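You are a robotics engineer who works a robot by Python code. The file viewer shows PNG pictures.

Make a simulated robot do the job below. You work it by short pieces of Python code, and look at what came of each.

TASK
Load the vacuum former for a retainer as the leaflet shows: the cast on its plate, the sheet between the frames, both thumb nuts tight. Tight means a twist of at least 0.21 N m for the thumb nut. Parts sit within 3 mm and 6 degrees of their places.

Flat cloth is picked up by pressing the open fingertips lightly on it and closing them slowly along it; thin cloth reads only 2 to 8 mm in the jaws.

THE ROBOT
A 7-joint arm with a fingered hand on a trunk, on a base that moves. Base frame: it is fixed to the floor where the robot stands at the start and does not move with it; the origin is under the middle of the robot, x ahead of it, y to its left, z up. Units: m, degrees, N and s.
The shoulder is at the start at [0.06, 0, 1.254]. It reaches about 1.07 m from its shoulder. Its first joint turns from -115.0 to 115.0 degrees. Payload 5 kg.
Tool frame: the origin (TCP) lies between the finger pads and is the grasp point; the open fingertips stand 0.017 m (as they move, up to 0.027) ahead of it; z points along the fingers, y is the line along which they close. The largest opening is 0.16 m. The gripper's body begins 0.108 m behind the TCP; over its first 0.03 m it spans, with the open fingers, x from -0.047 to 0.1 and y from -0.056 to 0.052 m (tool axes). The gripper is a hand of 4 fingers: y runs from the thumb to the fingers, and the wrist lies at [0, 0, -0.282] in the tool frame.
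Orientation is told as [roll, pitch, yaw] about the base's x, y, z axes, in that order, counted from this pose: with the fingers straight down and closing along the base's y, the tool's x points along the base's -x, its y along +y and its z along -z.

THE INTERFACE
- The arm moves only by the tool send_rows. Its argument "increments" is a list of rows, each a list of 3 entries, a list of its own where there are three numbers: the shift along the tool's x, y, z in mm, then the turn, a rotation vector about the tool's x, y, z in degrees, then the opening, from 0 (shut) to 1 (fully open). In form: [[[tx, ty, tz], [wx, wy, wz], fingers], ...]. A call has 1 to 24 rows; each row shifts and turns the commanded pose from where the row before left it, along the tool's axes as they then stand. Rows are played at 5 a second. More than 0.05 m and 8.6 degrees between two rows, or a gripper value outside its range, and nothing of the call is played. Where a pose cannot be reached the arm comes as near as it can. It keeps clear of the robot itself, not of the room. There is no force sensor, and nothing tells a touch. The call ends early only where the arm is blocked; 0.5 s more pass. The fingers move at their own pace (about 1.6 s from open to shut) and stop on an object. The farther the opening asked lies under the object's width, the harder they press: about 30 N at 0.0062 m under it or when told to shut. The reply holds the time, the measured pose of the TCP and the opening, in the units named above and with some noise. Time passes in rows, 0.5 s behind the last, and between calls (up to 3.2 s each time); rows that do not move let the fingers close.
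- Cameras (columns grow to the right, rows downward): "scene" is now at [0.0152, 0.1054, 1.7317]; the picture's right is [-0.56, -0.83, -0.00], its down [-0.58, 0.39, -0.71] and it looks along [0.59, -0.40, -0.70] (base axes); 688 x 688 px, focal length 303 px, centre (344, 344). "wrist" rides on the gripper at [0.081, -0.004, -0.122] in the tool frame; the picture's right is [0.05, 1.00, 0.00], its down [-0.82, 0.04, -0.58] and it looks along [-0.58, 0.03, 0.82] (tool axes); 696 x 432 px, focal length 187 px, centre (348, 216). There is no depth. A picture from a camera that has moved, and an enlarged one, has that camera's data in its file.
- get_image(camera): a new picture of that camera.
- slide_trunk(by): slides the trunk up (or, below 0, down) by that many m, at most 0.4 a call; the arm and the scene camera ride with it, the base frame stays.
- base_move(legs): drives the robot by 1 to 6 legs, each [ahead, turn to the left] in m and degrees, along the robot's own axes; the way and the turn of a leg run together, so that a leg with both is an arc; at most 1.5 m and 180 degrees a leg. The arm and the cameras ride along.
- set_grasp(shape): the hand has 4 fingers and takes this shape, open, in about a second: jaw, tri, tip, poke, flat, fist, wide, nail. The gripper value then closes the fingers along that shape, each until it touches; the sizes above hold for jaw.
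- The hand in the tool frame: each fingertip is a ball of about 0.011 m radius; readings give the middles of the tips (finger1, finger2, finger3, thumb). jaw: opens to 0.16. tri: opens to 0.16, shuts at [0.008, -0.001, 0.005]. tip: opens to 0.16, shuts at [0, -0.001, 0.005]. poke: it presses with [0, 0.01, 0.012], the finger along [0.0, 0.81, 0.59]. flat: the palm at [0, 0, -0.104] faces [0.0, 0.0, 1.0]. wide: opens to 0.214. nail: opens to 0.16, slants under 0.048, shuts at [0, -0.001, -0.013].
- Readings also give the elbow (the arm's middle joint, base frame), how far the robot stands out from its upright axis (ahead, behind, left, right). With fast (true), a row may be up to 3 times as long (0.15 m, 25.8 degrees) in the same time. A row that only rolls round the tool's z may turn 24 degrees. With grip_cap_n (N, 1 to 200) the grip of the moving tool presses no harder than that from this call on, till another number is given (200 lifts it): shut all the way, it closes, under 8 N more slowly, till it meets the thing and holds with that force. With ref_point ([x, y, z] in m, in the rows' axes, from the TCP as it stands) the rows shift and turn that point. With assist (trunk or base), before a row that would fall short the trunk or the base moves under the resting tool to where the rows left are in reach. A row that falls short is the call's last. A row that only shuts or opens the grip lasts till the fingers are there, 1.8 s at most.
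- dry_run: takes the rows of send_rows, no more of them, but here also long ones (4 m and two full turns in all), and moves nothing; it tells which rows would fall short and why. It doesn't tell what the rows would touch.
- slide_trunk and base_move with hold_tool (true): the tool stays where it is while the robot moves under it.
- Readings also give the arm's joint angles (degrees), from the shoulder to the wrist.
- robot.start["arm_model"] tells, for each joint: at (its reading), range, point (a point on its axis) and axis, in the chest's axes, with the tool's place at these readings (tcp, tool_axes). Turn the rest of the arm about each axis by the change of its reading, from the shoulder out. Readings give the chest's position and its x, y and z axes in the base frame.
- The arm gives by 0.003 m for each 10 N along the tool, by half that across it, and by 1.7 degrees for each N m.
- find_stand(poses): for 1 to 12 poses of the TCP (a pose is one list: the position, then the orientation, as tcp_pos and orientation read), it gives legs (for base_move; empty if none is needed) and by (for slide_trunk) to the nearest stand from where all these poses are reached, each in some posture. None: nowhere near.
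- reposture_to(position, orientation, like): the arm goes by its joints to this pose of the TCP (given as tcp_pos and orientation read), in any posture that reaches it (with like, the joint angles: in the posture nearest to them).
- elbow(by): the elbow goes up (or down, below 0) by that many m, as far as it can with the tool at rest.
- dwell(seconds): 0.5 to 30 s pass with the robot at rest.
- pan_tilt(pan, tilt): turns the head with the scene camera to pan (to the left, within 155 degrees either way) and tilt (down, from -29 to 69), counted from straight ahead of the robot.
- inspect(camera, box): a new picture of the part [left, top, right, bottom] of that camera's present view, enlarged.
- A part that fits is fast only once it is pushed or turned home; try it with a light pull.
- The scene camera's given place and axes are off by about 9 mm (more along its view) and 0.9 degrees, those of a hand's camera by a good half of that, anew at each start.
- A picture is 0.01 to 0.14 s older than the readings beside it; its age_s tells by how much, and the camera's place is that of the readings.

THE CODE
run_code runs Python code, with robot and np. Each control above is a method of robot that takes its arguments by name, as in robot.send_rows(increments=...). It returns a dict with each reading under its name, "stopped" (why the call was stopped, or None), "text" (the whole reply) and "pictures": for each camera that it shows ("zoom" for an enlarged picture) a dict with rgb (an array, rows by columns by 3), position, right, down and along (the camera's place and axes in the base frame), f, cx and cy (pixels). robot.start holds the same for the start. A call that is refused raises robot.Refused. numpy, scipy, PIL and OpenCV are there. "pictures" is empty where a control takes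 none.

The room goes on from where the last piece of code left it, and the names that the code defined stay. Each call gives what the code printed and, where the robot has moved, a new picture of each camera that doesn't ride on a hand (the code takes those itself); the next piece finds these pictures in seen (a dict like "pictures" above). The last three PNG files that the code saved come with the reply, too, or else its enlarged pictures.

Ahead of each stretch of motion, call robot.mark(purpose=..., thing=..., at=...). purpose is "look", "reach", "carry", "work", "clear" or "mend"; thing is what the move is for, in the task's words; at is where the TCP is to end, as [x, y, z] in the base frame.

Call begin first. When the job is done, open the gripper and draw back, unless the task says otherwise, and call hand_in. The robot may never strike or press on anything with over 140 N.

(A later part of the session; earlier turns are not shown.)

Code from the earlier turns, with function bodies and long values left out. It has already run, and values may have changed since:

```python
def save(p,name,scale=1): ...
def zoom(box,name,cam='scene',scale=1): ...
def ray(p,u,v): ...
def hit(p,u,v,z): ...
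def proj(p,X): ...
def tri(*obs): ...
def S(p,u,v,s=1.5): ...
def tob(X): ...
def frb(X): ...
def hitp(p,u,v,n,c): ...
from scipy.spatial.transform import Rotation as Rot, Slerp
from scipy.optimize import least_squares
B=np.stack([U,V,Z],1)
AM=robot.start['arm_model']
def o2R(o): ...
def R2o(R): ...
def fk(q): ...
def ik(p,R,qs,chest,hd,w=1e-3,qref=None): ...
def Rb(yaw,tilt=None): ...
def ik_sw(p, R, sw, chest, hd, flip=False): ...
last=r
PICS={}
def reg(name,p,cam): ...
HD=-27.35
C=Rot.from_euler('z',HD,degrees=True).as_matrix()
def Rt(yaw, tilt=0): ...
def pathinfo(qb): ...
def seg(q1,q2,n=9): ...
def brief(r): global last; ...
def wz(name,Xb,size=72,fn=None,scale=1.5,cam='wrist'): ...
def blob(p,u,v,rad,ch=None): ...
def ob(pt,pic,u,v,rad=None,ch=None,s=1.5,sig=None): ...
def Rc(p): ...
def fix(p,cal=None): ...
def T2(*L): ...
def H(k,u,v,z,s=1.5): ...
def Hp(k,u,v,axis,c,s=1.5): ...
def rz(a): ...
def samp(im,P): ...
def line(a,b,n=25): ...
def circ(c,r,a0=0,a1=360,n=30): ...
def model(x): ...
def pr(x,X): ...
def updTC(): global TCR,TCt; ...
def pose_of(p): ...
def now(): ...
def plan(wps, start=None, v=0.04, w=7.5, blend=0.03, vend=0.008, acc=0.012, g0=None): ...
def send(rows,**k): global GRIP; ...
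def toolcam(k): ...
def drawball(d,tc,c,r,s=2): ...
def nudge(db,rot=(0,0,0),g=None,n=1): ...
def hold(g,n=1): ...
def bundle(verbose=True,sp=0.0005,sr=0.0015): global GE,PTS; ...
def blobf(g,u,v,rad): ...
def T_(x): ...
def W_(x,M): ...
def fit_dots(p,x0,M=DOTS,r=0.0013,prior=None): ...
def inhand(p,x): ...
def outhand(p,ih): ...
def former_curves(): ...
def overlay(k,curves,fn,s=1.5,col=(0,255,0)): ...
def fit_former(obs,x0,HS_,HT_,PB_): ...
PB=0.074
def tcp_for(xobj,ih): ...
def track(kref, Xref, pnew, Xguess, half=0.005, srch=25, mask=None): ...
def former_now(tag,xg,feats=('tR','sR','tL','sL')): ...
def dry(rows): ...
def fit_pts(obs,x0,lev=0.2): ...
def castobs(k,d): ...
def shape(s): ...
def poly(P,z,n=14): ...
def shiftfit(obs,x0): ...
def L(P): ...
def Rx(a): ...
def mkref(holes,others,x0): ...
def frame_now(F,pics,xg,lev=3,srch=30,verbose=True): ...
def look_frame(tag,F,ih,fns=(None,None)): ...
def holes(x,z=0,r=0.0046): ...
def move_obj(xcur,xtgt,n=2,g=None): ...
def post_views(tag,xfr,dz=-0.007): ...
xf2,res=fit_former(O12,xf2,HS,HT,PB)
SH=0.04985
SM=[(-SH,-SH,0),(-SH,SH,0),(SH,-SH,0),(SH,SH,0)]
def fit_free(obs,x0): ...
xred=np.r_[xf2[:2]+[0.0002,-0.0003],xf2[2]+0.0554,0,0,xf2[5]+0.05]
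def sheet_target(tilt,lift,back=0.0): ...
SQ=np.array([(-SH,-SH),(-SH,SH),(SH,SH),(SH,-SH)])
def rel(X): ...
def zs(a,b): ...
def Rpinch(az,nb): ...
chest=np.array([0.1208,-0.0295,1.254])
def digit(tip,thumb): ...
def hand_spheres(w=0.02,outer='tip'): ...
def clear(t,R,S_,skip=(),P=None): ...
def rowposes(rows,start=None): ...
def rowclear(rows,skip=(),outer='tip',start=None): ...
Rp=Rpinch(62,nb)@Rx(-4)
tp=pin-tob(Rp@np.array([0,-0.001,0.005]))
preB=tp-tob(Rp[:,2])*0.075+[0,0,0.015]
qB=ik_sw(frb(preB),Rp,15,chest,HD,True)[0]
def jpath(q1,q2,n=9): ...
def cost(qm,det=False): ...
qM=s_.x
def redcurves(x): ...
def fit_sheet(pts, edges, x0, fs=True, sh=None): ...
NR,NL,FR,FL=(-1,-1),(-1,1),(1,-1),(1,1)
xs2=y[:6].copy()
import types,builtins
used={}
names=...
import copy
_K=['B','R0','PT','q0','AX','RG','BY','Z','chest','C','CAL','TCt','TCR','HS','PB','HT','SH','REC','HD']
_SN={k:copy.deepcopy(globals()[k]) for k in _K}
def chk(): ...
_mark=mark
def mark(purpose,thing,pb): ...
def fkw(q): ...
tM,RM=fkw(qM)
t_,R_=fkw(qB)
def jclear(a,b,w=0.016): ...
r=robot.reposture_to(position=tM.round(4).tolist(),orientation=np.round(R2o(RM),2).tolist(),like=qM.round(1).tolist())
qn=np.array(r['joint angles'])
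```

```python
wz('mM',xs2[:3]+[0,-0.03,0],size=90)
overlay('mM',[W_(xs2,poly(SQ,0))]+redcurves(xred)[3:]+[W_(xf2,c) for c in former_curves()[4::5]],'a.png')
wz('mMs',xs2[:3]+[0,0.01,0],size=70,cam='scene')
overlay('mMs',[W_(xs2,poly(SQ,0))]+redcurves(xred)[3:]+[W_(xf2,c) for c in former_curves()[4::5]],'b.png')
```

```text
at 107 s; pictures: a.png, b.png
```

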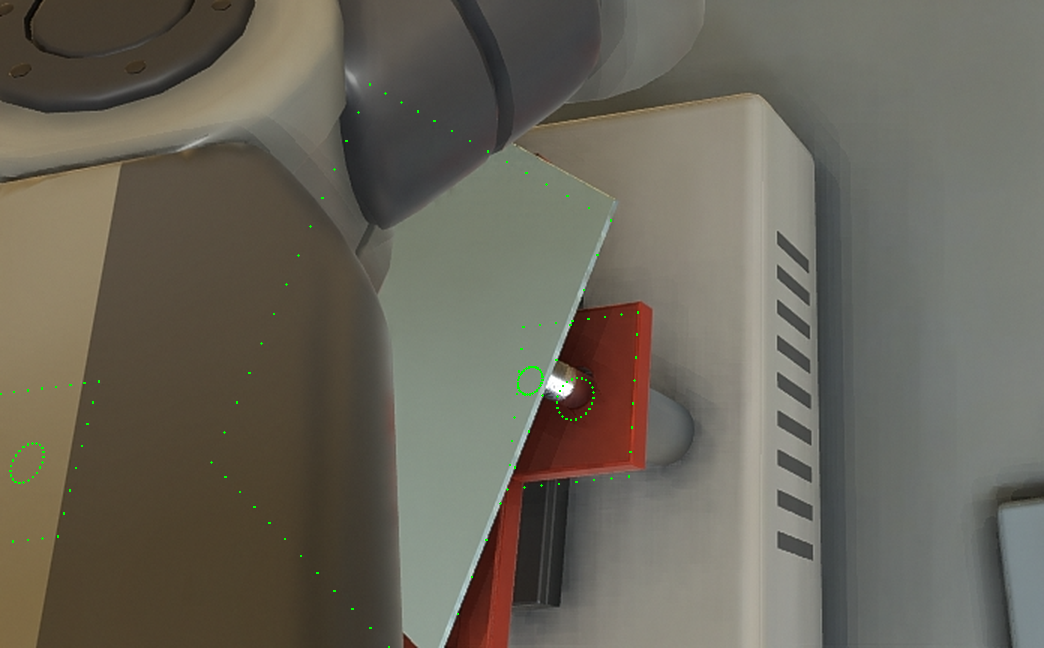

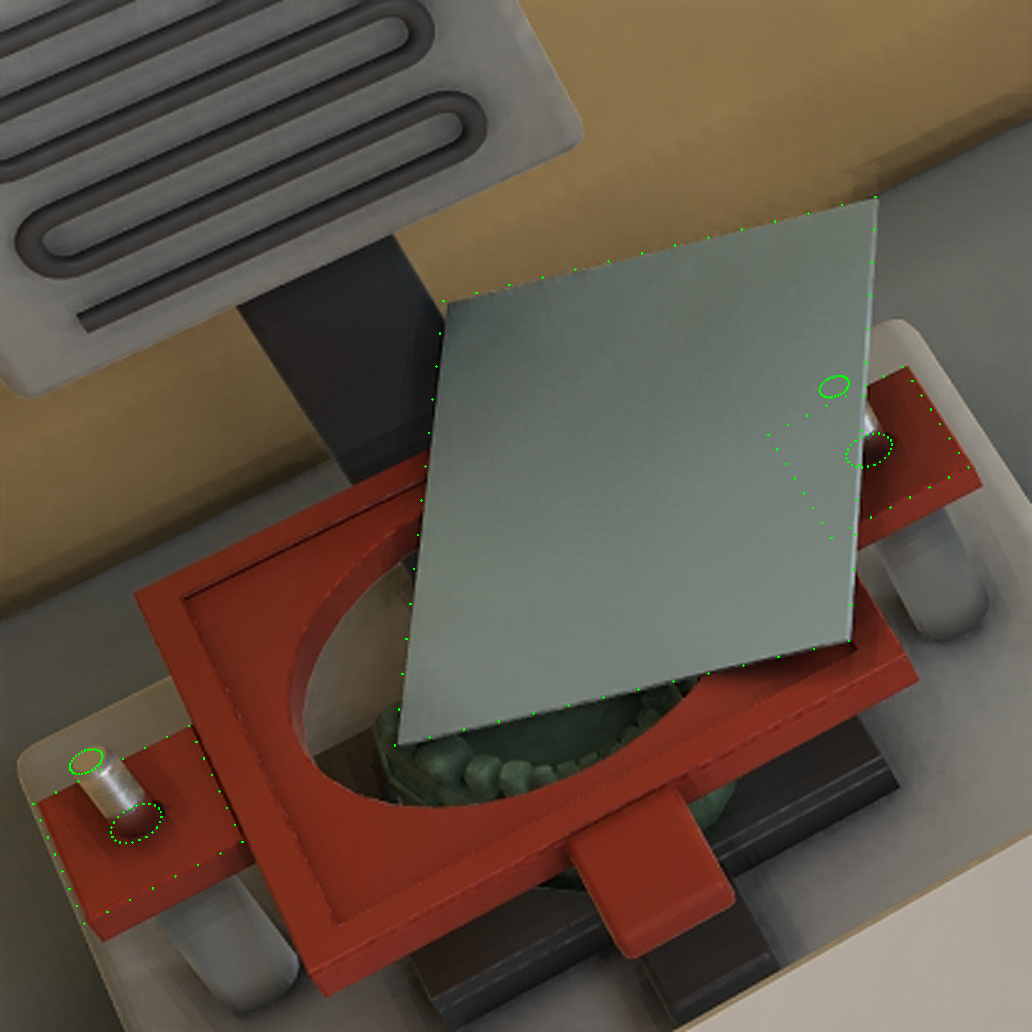

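```python
pts=[(*NR,'mA',544,135),(*NL,'mA',713,258),(*NR,'mMs',848,640),(*NL,'mMs',397,744),(*FL,'mMs',445,304),(*FR,'mMs',874,200),(*FR,'mM',612,209)]
edges=[(NR,FR,'mA',360,381),(NL,FL,'mA',545,436),(NR,FR,'mM',438,657),(FL,FR,'mM',517,155)]
y,res=fit_sheet(pts,edges,xs2);print(y,res);xs2=y[:6].copy()
print(np.array([rel(tob(W_(xs2,m))) for m in SM]).round(4))
nb2=T_(xs2)[0][:,2];print(nb2)
# post top relative to the sheet plane
Ro,to=T_(xs2);print('post top in sheet',(np.array([0.8806,0.0671,1.0178])-to)@Ro)
d=0.0075
tpn=tob(W_(xs2,(SH-d,-SH+d,-0.0006)));print(tpn,tp)
Rp2=Rpinch(62,nb2)@Rx(-4)
print(frb(preB)-frb(tpn),Rp2.T@(frb(preB)-frb(tpn)))
```

```text
[  0.8963   0.1064   1.0086 -17.9356 -12.6647 -32.5666   0.0499] [-3.9 -0.1 -1.8 -1.1 -3.5 -1.4 -2.2  1.5 -1.  -0.5 -2.3 -3.   1.3  2.8
 -4.5 -2.3 -0.8 -2.7  0. ]
[[-0.0541 -0.0511  0.0093]
 [ 0.      0.0295 -0.0135]
 [ 0.0288 -0.0985  0.0382]
 [ 0.0828 -0.0179  0.0154]]
[-0.1186  0.3495  0.9294]
post top in sheet [ 0.0091 -0.0422 -0.0033]
[0.9075 0.0516 1.03  ] [0.9089 0.0467 1.0274]
[-0.0555 -0.0543  0.025 ] [-0.0057  0.008  -0.081 ]
at 107 s; pictures: none, as the robot has not moved
```

```python
tp=tpn;Rp=Rp2;nb=nb2
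preB=tob(frb(tp)+Rp@np.array([0,0.003,-0.075]));print(preB)
qB,e_,P_=ik(frb(preB),Rp,qB,chest,HD);print(qB,e_)
cl=jclear(qn,qB);print(cl)
assert e_<1e-3 and min(cl.values())>0.03
mark('mend','sheet',preB)
r=robot.reposture_to(position=frb(preB).round(4).tolist(),orientation=np.round(R2o(Rp),2).tolist(),like=qB.round(1).tolist())
brief(r)
save(robot.get_image(camera='wrist')['pictures']['wrist'],'c.png',1.5)
wz('mB',tp+[-0.01,0.02,-0.005],size=130)
overlay('mB',[W_(xs2,poly(SQ,0))]+redcurves(xred)[3:]+[W_(xf2,c) for c in former_curves()[4::5]],'a.png')
wz('mBs',tp,size=70,cam='scene')
overlay('mBs',[W_(xs2,poly(SQ,0))]+redcurves(xred)[3:]+[W_(xf2,c) for c in former_curves()[4::5]],'b.png')
```

```text
[ 0.8738 -0.0131  1.0476]
[ 29.5475  63.9379  15.3454  80.9607 -82.5589 -84.3298  47.8611] 8.405548305241907e-08
{'heater': 0.09, 'column': 0.138, 'deck': 0.09, 'frames': 0.051, 'sheet': 0.041, 'wall': 0.051, 'bench': 0.081, 'bluedev': 0.241, 'leaflet': 0.089}
t 111.0 tcp_b [ 0.8733 -0.0135  1.0468] ori [78.2, -14.9, -45.1] w 0.0146 q [29.2, 63.9, 14.9, 81.0, -82.0, -84.6, 48.0] elb [ 0.48 -0.19  1.39] chz 1.2549 stop None
at 111 s; pictures: scene, c.png, a.png, b.png
```

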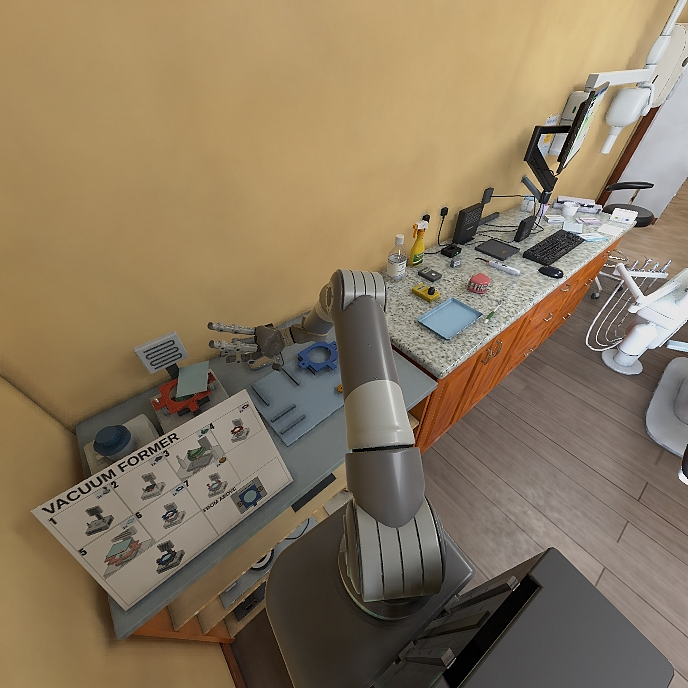

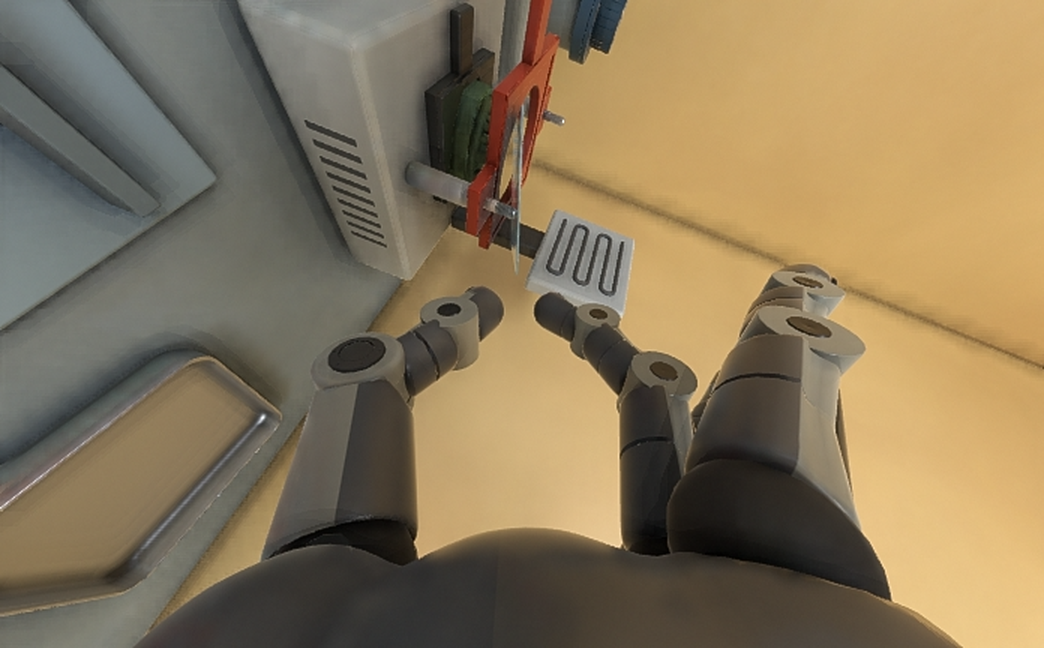

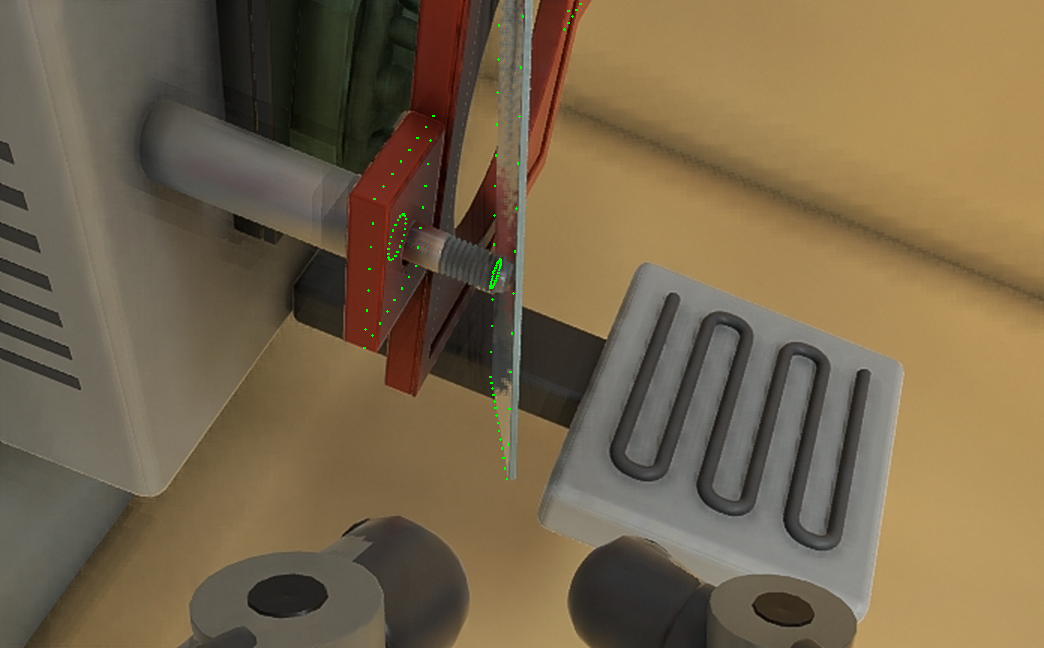

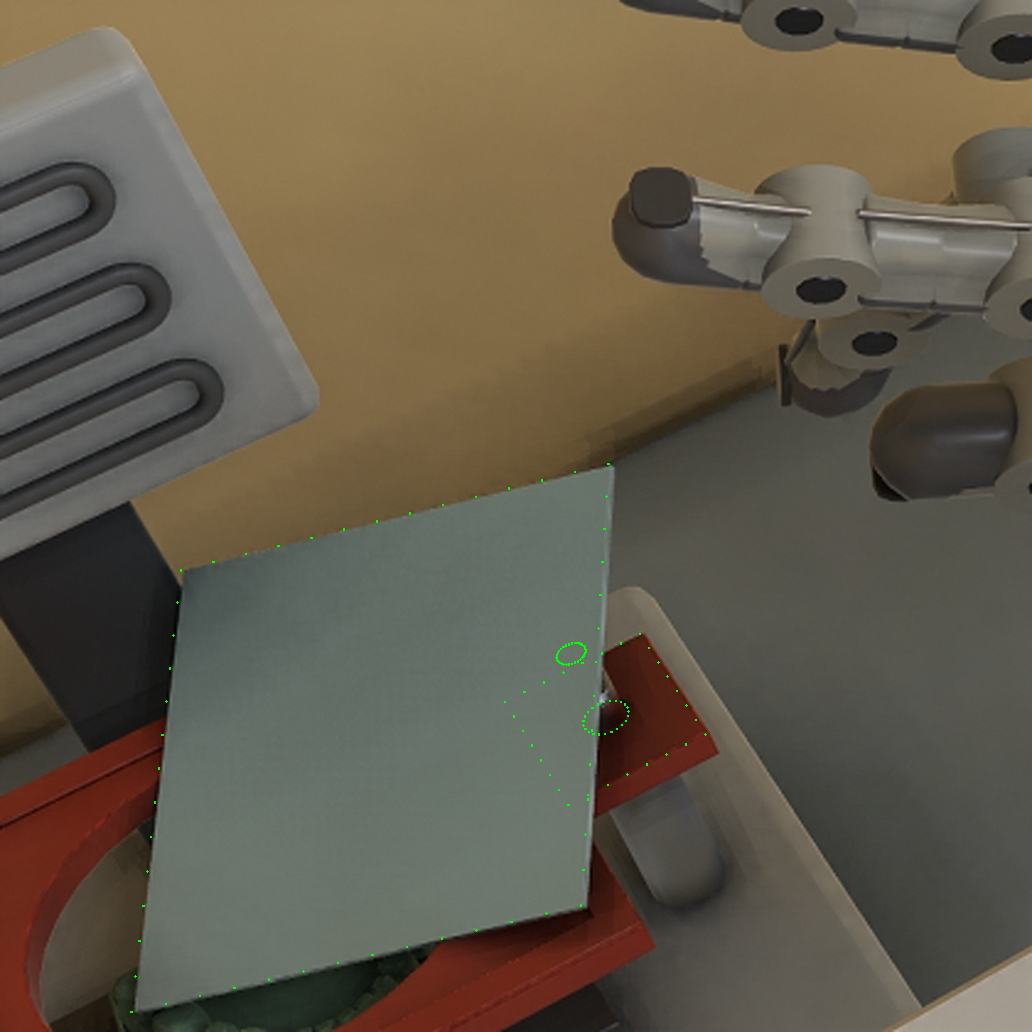

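```python
def fine(t,R,w,dz=0.0,outer='tip'):
    S_=hand_spheres(w,outer);X=tob(t+S_[:,:3]@R.T);Xr=np.array([rel(x_) for x_ in X])-[0,0,dz];rad=S_[:,3].copy();rad[0]=0.0125
    def bx(lo,hi): return float((np.linalg.norm(np.maximum(np.maximum(np.array(lo)-Xr,Xr-np.array(hi)),0),axis=1)-rad).min())
    o=dict(body=bx((-.059,-.059,-.007),(.059,.059,.0013)),ear=bx((-.018,-.0885,-.007),(.018,.0885,0)),postR=bx((-.004,-.078,-.05),(.004,-.07,.0215)),postL=bx((-.004,.07,-.05),(.004,.078,.0215)))
    c_=clear(t,R,S_);o.update({k:float(c_[k]) for k in('heater','column','deck','wall','leaflet')});return {k:round(v,4) for k,v in o.items()}
dd=0.008
pin=tob(W_(xs2,(SH-dd,-SH+dd,-0.0006)))
tg=frb(pin)-Rp@np.array([0,-0.001,0.0055])
print(tob(tg),fine(tg,Rp,0.0145))
t_,R_=now();print(tob(t_),R2o(R_),R2o(Rp))
tg2=tg+Rp@np.array([0,0.002,0])
rows,tr=plan([(tob(tg2-Rp@np.array([0,0,0.04])),Rp,0.1),(tob(tg2),Rp,0.1)],v=0.02,vend=0.005,acc=0.008,blend=0.01);print(tr.round(4));dry(rows)
```

```text
[0.9048 0.0477 1.0318] {'body': 0.0256, 'ear': 0.0076, 'postR': 0.0174, 'postL': 0.1436, 'heater': 0.0276, 'column': 0.0776, 'deck': 0.0544, 'wall': 0.1346, 'leaflet': 0.1064}
[ 0.8742 -0.0114  1.0485] [ 78.0905 -14.945  -45.0048] [ 78.2247 -15.0319 -45.0094]
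[[ 0.8776 -0.0047  1.0466]
 [ 0.8844  0.0086  1.0429]
 [ 0.8914  0.0224  1.0395]
 [ 0.8966  0.0327  1.0372]
 [ 0.9002  0.0399  1.0356]
 [ 0.9024  0.0441  1.0346]
 [ 0.9045  0.0483  1.0337]]
7 every row is in reach
fingertips at the last pose, as now bent (base frame): [[0.825, -0.232, 1.143], [0.864, -0.273, 1.049], [0.865, -0.273, 1.161], [0.863, -0.288, 1.012]]
at 111 s; pictures: scene
```

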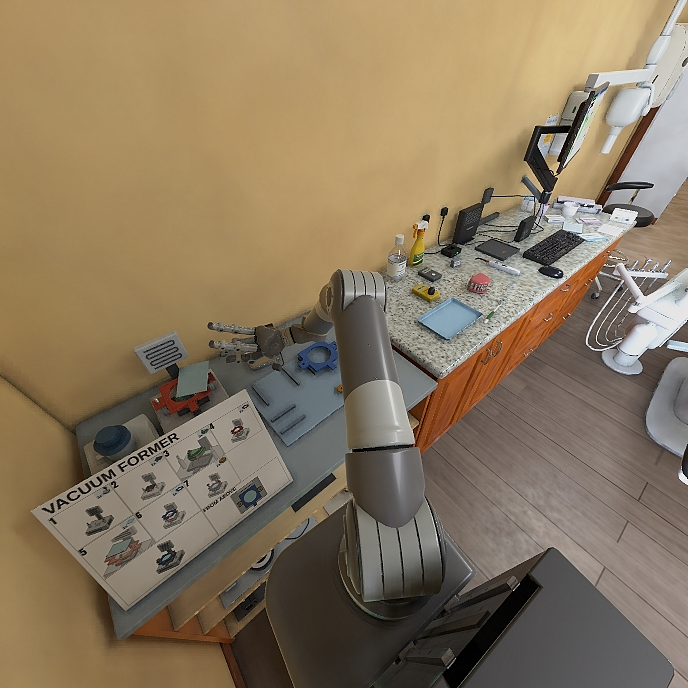

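```python
mark('mend','sheet',tob(tg2))
r=send(rows)
def tipcurves(r_=None):
    r_=r_ or last;t_,R_=now();out=[]
    for i,rad in((1,.011),(3,.012)):
        c_=t_+R_@np.array(r_['fingertips'][i]);out.append(c_[None])
    return out
wz('mC',pin+[-0.005,0.005,0],size=100)
overlay('mC',[W_(xs2,poly(SQ,0))]+redcurves(xred)[3:]+[W_(xf2,c) for c in former_curves()[4::5]]+tipcurves()+[frb(pin)[None]],'a.png')
wz('mCs',pin,size=50,cam='scene')
overlay('mCs',[W_(xs2,poly(SQ,0))]+redcurves(xred)[3:]+[W_(xf2,c) for c in former_curves()[4::5]]+tipcurves()+[frb(pin)[None]],'b.png')
```

```text
t 112.8 tcp_b [0.9038 0.0462 1.0321] ori [78.3, -14.8, -45.1] w 0.0146 q [23.5, 66.4, 15.8, 78.6, -80.2, -79.3, 45.7] elb [ 0.51 -0.16  1.37] chz 1.2549 stop None
 actual [0.9047 0.0486 1.0329] [ 78.31 -14.83 -23.88] tips [[0.0304, 0.1223, -0.013], [0.0007, 0.0179, 0.0074], [-0.0299, 0.1239, -0.0135], [-0.0001, -0.0208, 0.0043]]
at 113 s; pictures: scene, a.png, b.png
```

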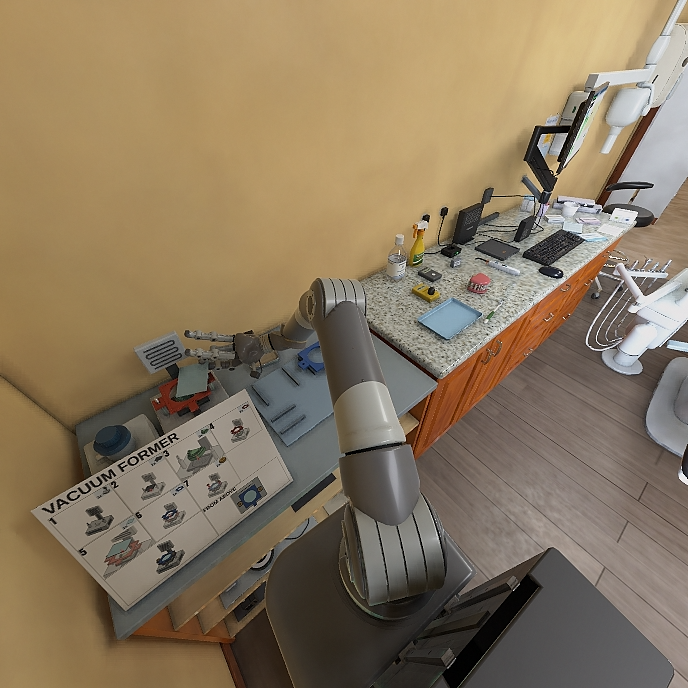

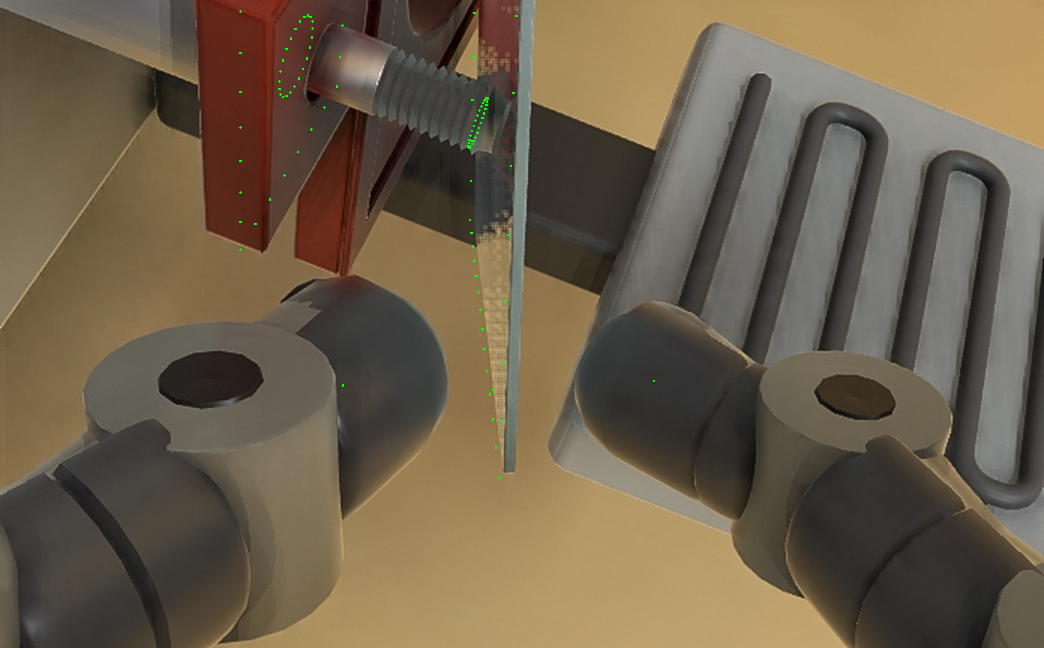

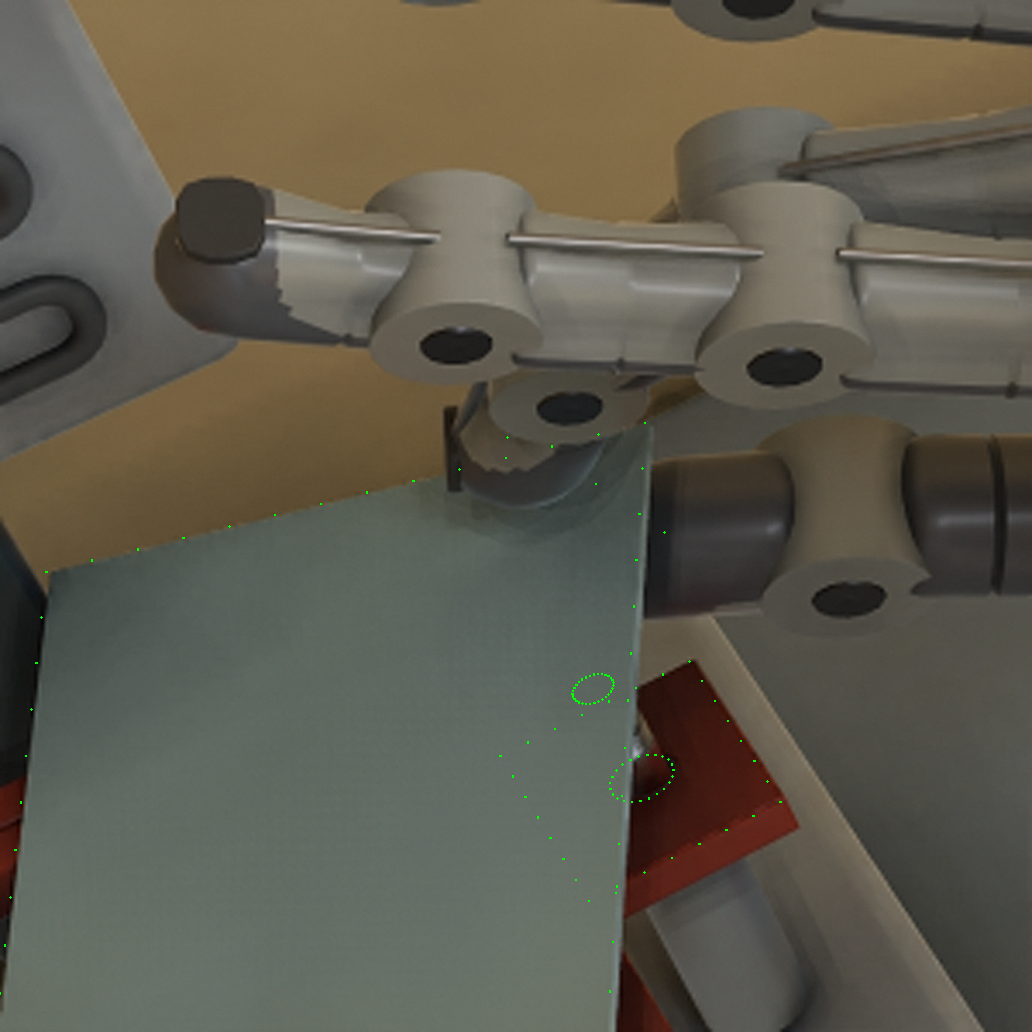

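```python
r=send(hold(0.0,3),grip_cap_n=15)
wz('mD',pin+[-0.015,0.015,-0.005],size=170)
overlay('mD',[W_(xs2,poly(SQ,0))]+tipcurves(),'a.png')
wz('mDs',xs2[:3]+[0,-0.005,0],size=70,cam='scene')
overlay('mDs',[W_(xs2,poly(SQ,0))]+redcurves(xred)[3:]+tipcurves(),'b.png')
```

```text
t 114.3 tcp_b [0.9038 0.0459 1.0323] ori [78.2, -14.8, -45.1] w 0.0 q [23.5, 66.4, 15.7, 78.6, -80.2, -79.3, 45.6] elb [ 0.51 -0.16  1.38] chz 1.2549 stop None
 actual [0.9046 0.0483 1.0331] [ 78.3  -14.86 -23.89] tips [[0.0298, 0.1103, -0.0016], [-0.0005, 0.0083, 0.0056], [-0.0303, 0.1117, -0.0047], [0.0004, -0.0109, 0.0029]]
at 114 s; pictures: scene, a.png, b.png
```

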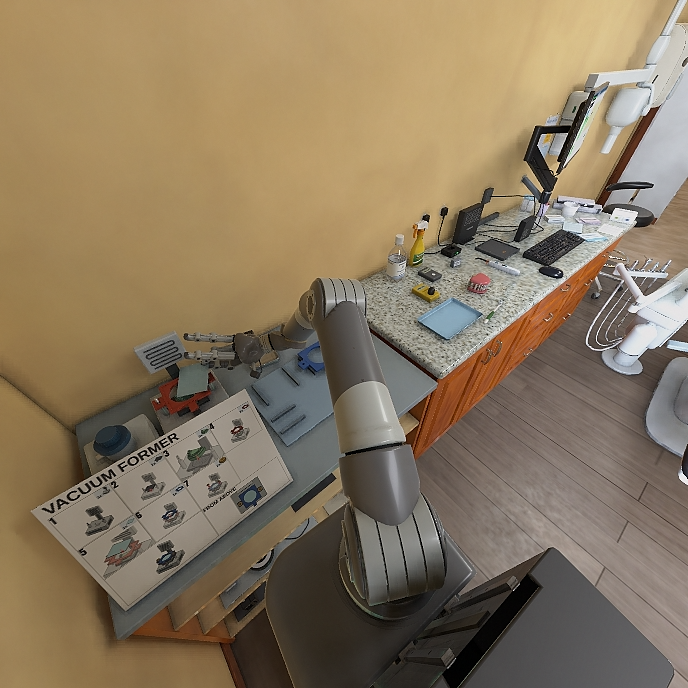

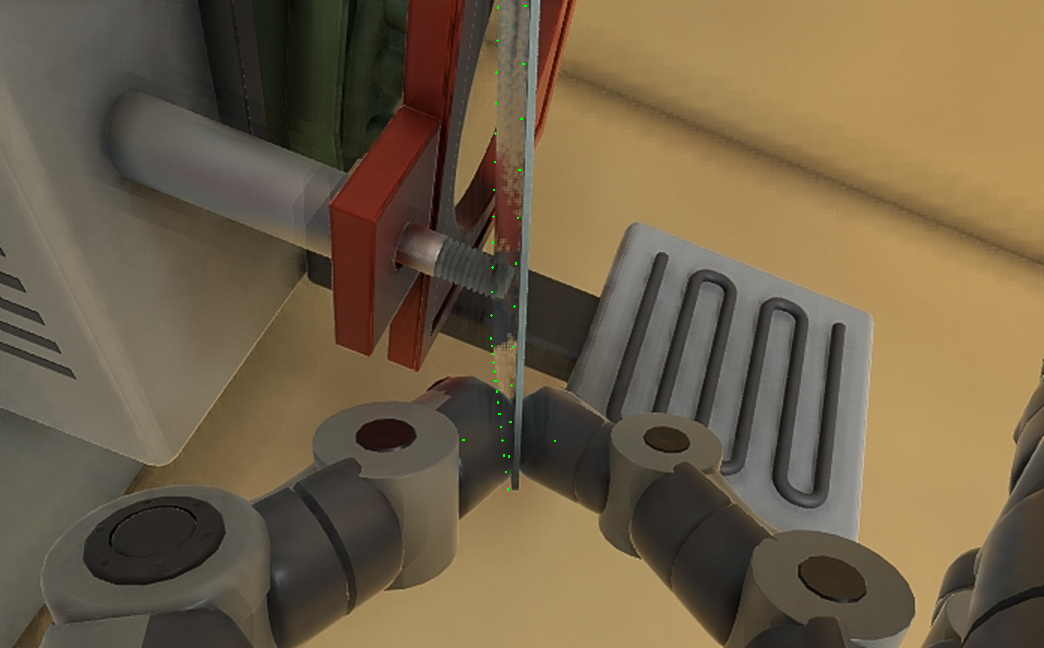

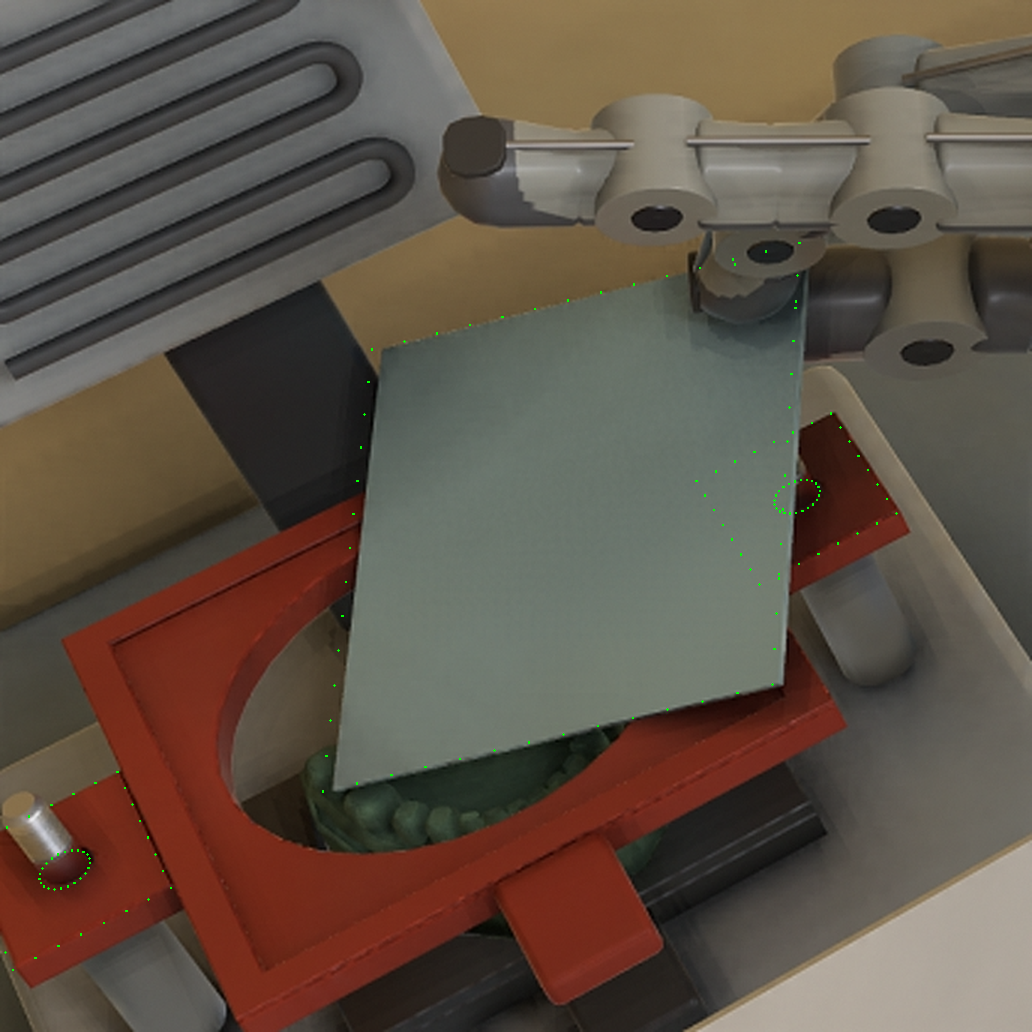

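```python
xs3=xs2+np.r_[-0.0004,-0.0013,0,0,0,0]
pw=robot.get_image(camera='wrist')['pictures']['wrist'];pw['cam']='w'
ihS=inhand(pw,xs3);print(ihS[0],Rot.from_matrix(ihS[1]).as_rotvec(degrees=True))
t_,R_=now();Ro,to=T_(xs3);pinS=(tob(t_+R_@np.array([0,-0.001,0.0043]))-to)@Ro;print('pinch in sheet',pinS)
def unrel(X): return xred[:3]+rz(xred[5])@np.array(X)
def sheet_at(pin_rel,yaw,tilt=(0,0)):
    Ro=Rot.from_rotvec([tilt[0],tilt[1],0],degrees=True).as_matrix()@rz(yaw+xred[5]);to=unrel(pin_rel)-Ro@np.r_[pinS[:2],0]
    return np.r_[to,Rot.from_matrix(Ro).as_rotvec(degrees=True)]
def sheet_clear(x):
    g_=np.linspace(-SH,SH,41);G_=np.array([(a,b,-0.0012) for a in g_ for b in g_]);X=(tob(W_(x,G_))-xred[:3])@rz(xred[5])
    def bx(lo,hi): return np.linalg.norm(np.maximum(np.maximum(np.array(lo)-X,X-np.array(hi)),0),axis=1).min()
    r_=np.hypot(X[:,0],X[:,1]);fr=np.where(r_<0.0435,np.hypot(0.0435-r_,np.maximum(X[:,2],0)),X[:,2])
    post=np.hypot(np.maximum(np.hypot(X[:,0],X[:,1]+PB)-0.004,0),np.maximum(X[:,2]-0.0215,0)).min()
    return dict(col=round(bx((.083,-.015,-1),(.2,.015,1)),4),heat=round(bx((.073,-.056,.045),(.2,.056,1)),4),frame=round(fr.min(),4),post=round(post,4))
xL=sheet_at((0.031,-0.080,0.035),-20);print(np.array([rel(tob(W_(xL,m))) for m in SM]).round(4))
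tb,Rn=tcp_for(xL,ihS)
rows,tr=plan([(tb,Rn,0.0)],v=0.012,w=3.5,vend=0.004,acc=0.004)
for pp,Rr,g in rowposes(rows):
    x_=np.r_[tob(pp+Rr@ihS[0]),Rot.from_matrix(B.T@Rr@ihS[1]).as_rotvec(degrees=True)]
    print(sheet_clear(x_),fine(pp,Rr,0.0))
dry(rows)
```

```text
[ 0.0362 -0.0056  0.0505] [ -7.1002 119.0154 127.7283]
pinch in sheet [ 0.0416 -0.0417  0.0012]
[[-0.0577 -0.0564  0.035 ]
 [-0.0236  0.0373  0.035 ]
 [ 0.036  -0.0905  0.035 ]
 [ 0.0701  0.0032  0.035 ]]
{'col': np.float64(0.0034), 'heat': np.float64(0.0243), 'frame': np.float64(0.0018), 'post': np.float64(0.0011)} {'body': 0.0268, 'ear': 0.0111, 'postR': 0.0148, 'postL': 0.1459, 'heater': 0.0271, 'column': 0.0777, 'deck': 0.0566, 'wall': 0.1337, 'leaflet': 0.1072}
{'col': np.float64(0.0023), 'heat': np.float64(0.0236), 'frame': np.float64(0.0047), 'post': np.float64(0.0024)} {'body': 0.0258, 'ear': 0.0105, 'postR': 0.0146, 'postL': 0.1456, 'heater': 0.0265, 'column': 0.077, 'deck': 0.0546, 'wall': 0.132, 'leaflet': 0.1097}
{'col': np.float64(0.0039), 'heat': np.float64(0.0225), 'frame': np.float64(0.0091), 'post': np.float64(0.0042)} {'body': 0.0244, 'ear': 0.0098, 'postR': 0.0143, 'postL': 0.1451, 'heater': 0.0258, 'column': 0.0754, 'deck': 0.0516, 'wall': 0.1292, 'leaflet': 0.1134}
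{'col': np.float64(0.0057), 'heat': np.float64(0.0211), 'frame': np.float64(0.0089), 'post': np.float64(0.0059)} {'body': 0.023, 'ear': 0.0087, 'postR': 0.0141, 'postL': 0.1446, 'heater': 0.0255, 'column': 0.0737, 'deck': 0.0486, 'wall': 0.1263, 'leaflet': 0.1171}
{'col': np.float64(0.0075), 'heat': np.float64(0.0194), 'frame': np.float64(0.013), 'post': np.float64(0.0076)} {'body': 0.0218, 'ear': 0.0074, 'postR': 0.0136, 'postL': 0.1437, 'heater': 0.0256, 'column': 0.0719, 'deck': 0.0454, 'wall': 0.1233, 'leaflet': 0.1208}
{'col': np.float64(0.0092), 'heat': np.float64(0.0174), 'frame': np.float64(0.0189), 'post': np.float64(0.0091)} {'body': 0.0206, 'ear': 0.0062, 'postR': 0.0132, 'postL': 0.1421, 'heater': 0.026, 'column': 0.0703, 'deck': 0.0418, 'wall': 0.1203, 'leaflet': 0.1242}
{'col': np.float64(0.0106), 'heat': np.float64(0.0155), 'frame': np.float64(0.0242), 'post': np.float64(0.0103)} {'body': 0.0198, 'ear': 0.0055, 'postR': 0.013, 'postL': 0.1408, 'heater': 0.0265, 'column': 0.069, 'deck': 0.039, 'wall': 0.1179, 'leaflet': 0.127}
{'col': np.float64(0.0116), 'heat': np.float64(0.0138), 'frame': np.float64(0.0284), 'post': np.float64(0.0112)} {'body': 0.0192, 'ear': 0.005, 'postR': 0.0129, 'postL': 0.1398, 'heater': 0.0271, 'column': 0.068, 'deck': 0.0368, 'wall': 0.1159, 'leaflet': 0.1291}
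{'col': np.float64(0.0123), 'heat': np.float64(0.0125), 'frame': np.float64(0.0314), 'post': np.float64(0.0118)} {'body': 0.0188, 'ear': 0.0043, 'postR': 0.0128, 'postL': 0.1391, 'heater': 0.0276, 'column': 0.0673, 'deck': 0.0352, 'wall': 0.1145, 'leaflet': 0.1306}
{'col': np.float64(0.0129), 'heat': np.float64(0.0116), 'frame': np.float64(0.0338), 'post': np.float64(0.0123)} {'body': 0.0185, 'ear': 0.0037, 'postR': 0.0128, 'postL': 0.1386, 'heater': 0.028, 'column': 0.0667, 'deck': 0.034, 'wall': 0.1133, 'leaflet': 0.1317}
10 every row is in reach
fingertips at the last pose, as now bent (base frame): [[0.838, -0.27, 1.142], [0.872, -0.274, 1.041], [0.886, -0.305, 1.144], [0.871, -0.275, 1.022]]
at 114 s; pictures: scene
```

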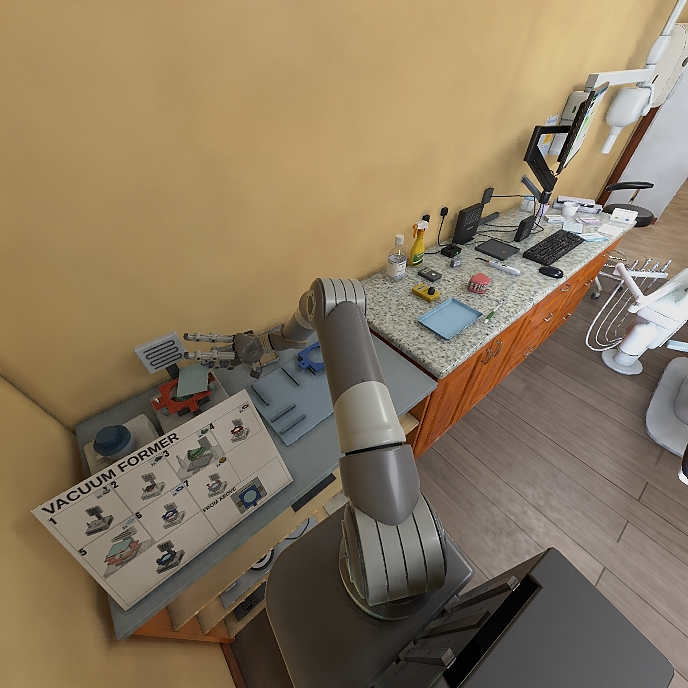

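```python
def xof(pp,Rr,ih): return np.r_[tob(pp+Rr@ih[0]),Rot.from_matrix(B.T@Rr@ih[1]).as_rotvec(degrees=True)]
tl=Rot.from_matrix(T_(xs3)[0]@rz(32.9)).as_rotvec(degrees=True);print(tl,rel(tob(W_(xs3,np.r_[pinS[:2],0]))))
x1=sheet_at((0.026,-0.086,0.0365),-26,tl[:2]*0.6);xL=sheet_at((0.036,-0.078,0.035),-20)
rows,tr=plan([(*tcp_for(x1,ihS),0.0),(*tcp_for(xL,ihS),0.0)],v=0.012,w=3.5,vend=0.004,acc=0.004,blend=0.008)
for pp,Rr,g in rowposes(rows): print({k:float(v) for k,v in sheet_clear(xof(pp,Rr,ihS)).items()},fine(pp,Rr,0.0)['ear'])
assert all(min(sheet_clear(xof(pp,Rr,ihS)).values())>0.0005 for pp,Rr,g in rowposes(rows))
mark('mend','sheet',tcp_for(xL,ihS)[0])
r=send(rows)
t_,R_=now();xe=xof(t_,R_,ihS);print(xe)
wz('mE',unrel((0.01,-0.05,0.02)),size=170)
overlay('mE',[W_(xe,poly(SQ,0))]+tipcurves()+redcurves(xred)[3:],'a.png')
wz('mEs',unrel((0.005,-0.02,0.02)),size=70,cam='scene')
overlay('mEs',[W_(xe,poly(SQ,0))]+redcurves(xred)[3:]+tipcurves(),'b.png')
```

```text
[-20.5051  -6.9711  -0.0636] [ 0.0259 -0.0892  0.0339]
{'col': 0.0036, 'heat': 0.0243, 'frame': 0.002, 'post': 0.0013} 0.0113
{'col': 0.0033, 'heat': 0.0236, 'frame': 0.0051, 'post': 0.0029} 0.0111
{'col': 0.006, 'heat': 0.0224, 'frame': 0.0098, 'post': 0.0055} 0.0109
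{'col': 0.0083, 'heat': 0.0209, 'frame': 0.0096, 'post': 0.0078} 0.0104
{'col': 0.0087, 'heat': 0.0189, 'frame': 0.0137, 'post': 0.0092} 0.0088
{'col': 0.0085, 'heat': 0.0168, 'frame': 0.0194, 'post': 0.0103} 0.0076
{'col': 0.0083, 'heat': 0.0149, 'frame': 0.0245, 'post': 0.011} 0.007
{'col': 0.0081, 'heat': 0.0133, 'frame': 0.0286, 'post': 0.0116} 0.0061
{'col': 0.008, 'heat': 0.0121, 'frame': 0.0315, 'post': 0.012} 0.0056
{'col': 0.0079, 'heat': 0.0112, 'frame': 0.0338, 'post': 0.0123} 0.0053
t 116.8 tcp_b [0.9122 0.0485 1.0337] ori [94.1, -0.3, -35.4] w 0.0005 q [24.4, 86.7, 25.9, 49.3, -83.4, -103.2, 81.3] elb [ 0.53 -0.17  1.24] chz 1.2542 stop None
 actual [0.912  0.0502 1.0335] [ 94.11  -0.24 -14.14] tips [[0.0296, 0.1002, 0.0034], [-0.0002, 0.0102, 0.0059], [-0.0301, 0.102, 0.002], [0.0002, -0.0086, 0.0003]]
[  0.8894   0.1083   1.0314   0.0316  -0.4362 -21.1683]
at 117 s; pictures: scene, a.png, b.png
```

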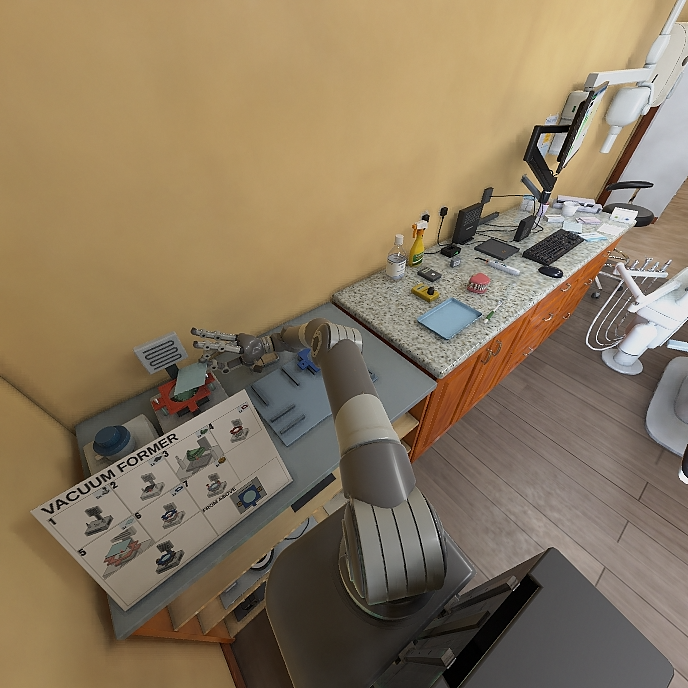

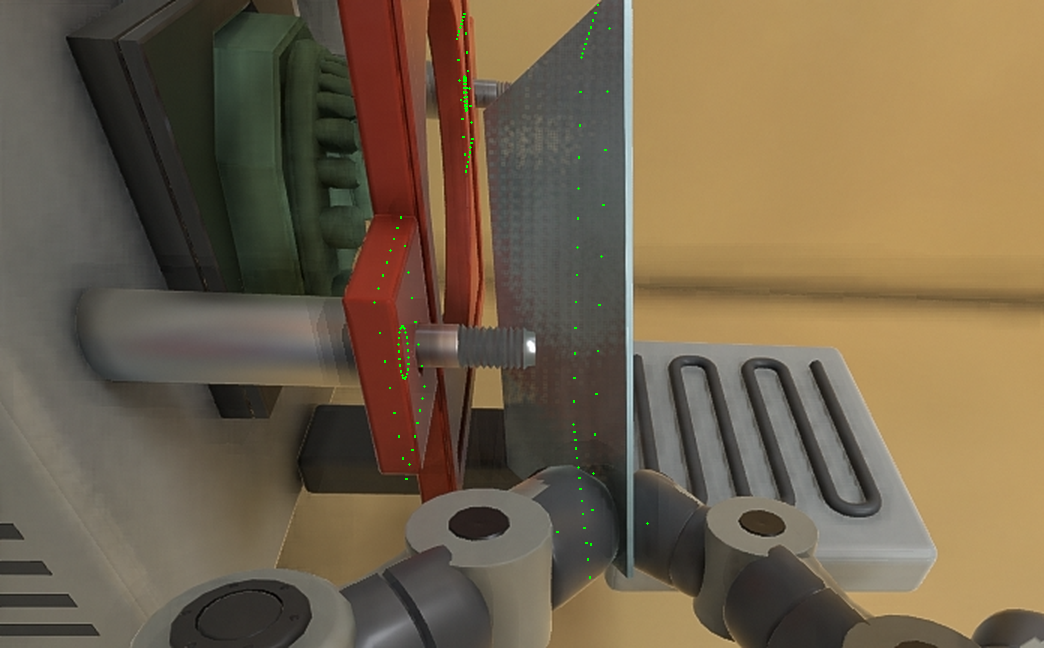

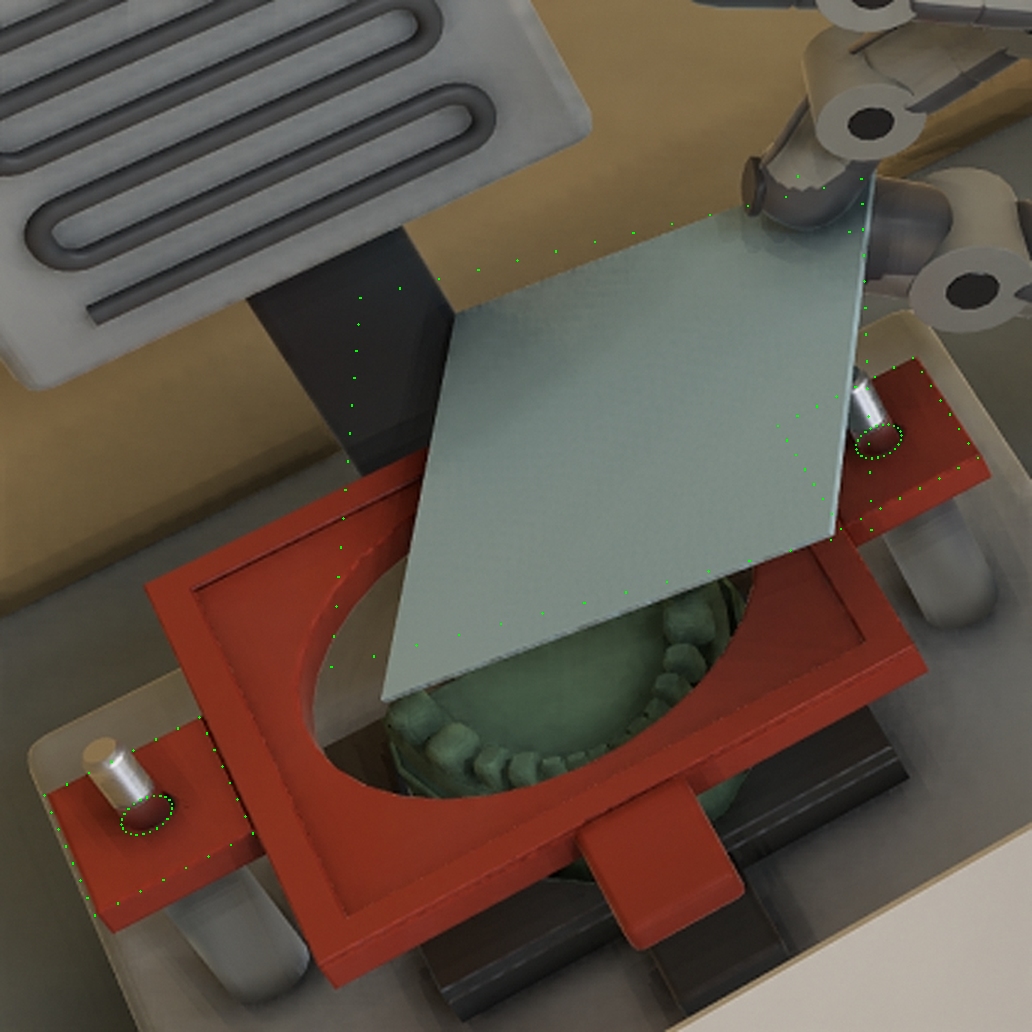

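```python
def camfix(k,pts,rot=0.1):
    p=PICS[k];p.setdefault('pos0',np.array(p['position']));p['position']=p['pos0'].copy();q=fix(p)
    def f(d):
        q2=dict(q,position=q['position']+d);return np.r_[np.concatenate([proj(q2,frb(X))*1.5-[u,v] for X,u,v in pts]),d/0.003]
    s=least_squares(f,np.zeros(3),x_scale=[1e-3]*3);p['position']=p['pos0']+s.x;print(k,'camera shift',(tob(s.x)*1e3).round(1),s.fun.round(1));return s.x
dE=camfix('mE',[(unrel((-.018,-.0885,0)),391,303),(unrel((.018,-.0885,0)),419,472),(unrel((-.018,-.059,0)),414,215),(np.array([0.8806,0.0671,1.0178]),535,348)])
pts=[(*NL,'mE',486,112),(*FL,'mE',509,467),(*FR,'mE',633,578),(*NL,'mEs',382,696),(*NR,'mEs',831,534),(*FL,'mEs',452,315)]
edges=[(NR,FR,'mE',632,0),(NR,NL,'mE',600,0),(NR,FR,'mEs',870,185),(FL,FR,'mEs',738,205)]
y,res=fit_sheet(pts,edges,xe,fs=False);print(y,res);xs4=y[:6].copy()
print(np.array([rel(tob(W_(xs4,m))) for m in SM]).round(4));print(T_(xs4)[0][:,2],sheet_clear(xs4))
overlay('mE',[W_(xs4,poly(SQ,0))]+redcurves(xred),'a.png')
overlay('mEs',[W_(xs4,poly(SQ,0))],'b.png')
t_,R_=now();t_=t_+dE
for i in(1,3): X=tob(t_+R_@np.array(last['fingertips'][i]));print(rel(X),(X-xs4[:3])@T_(xs4)[0])
```

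```text
mE camera shift [-0.7 -2.5 -2. ] [ 0.2 -3.9  0.8  1.3  0.8  1.1 -1.8  2.3 -0.5 -0.7 -0.7]
[  0.8948   0.105    1.0211 -17.1561   0.7428 -28.3224   0.0498] [ 1.  -1.   3.  -0.9  0.6  0.9 -1.2  5.7 -0.2  0.8  2.8 -1.7 -2.2  4.7
 -0.7 -1.2 -0. ]
[[-0.0539 -0.0556  0.0361]
 [-0.0091  0.0288  0.0076]
 [ 0.0349 -0.1006  0.0421]
 [ 0.0796 -0.0162  0.0136]]
[0.0842 0.2799 0.9563] {'col': np.float64(0.0038), 'heat': np.float64(0.024), 'frame': np.float64(0.01), 'post': np.float64(0.0126)}
[ 0.0318 -0.0878  0.0459] [ 0.0416 -0.0415  0.007 ]
[ 0.0305 -0.0919  0.0267] [ 0.0411 -0.04   -0.0126]
at 117 s; pictures: a.png, b.png
```

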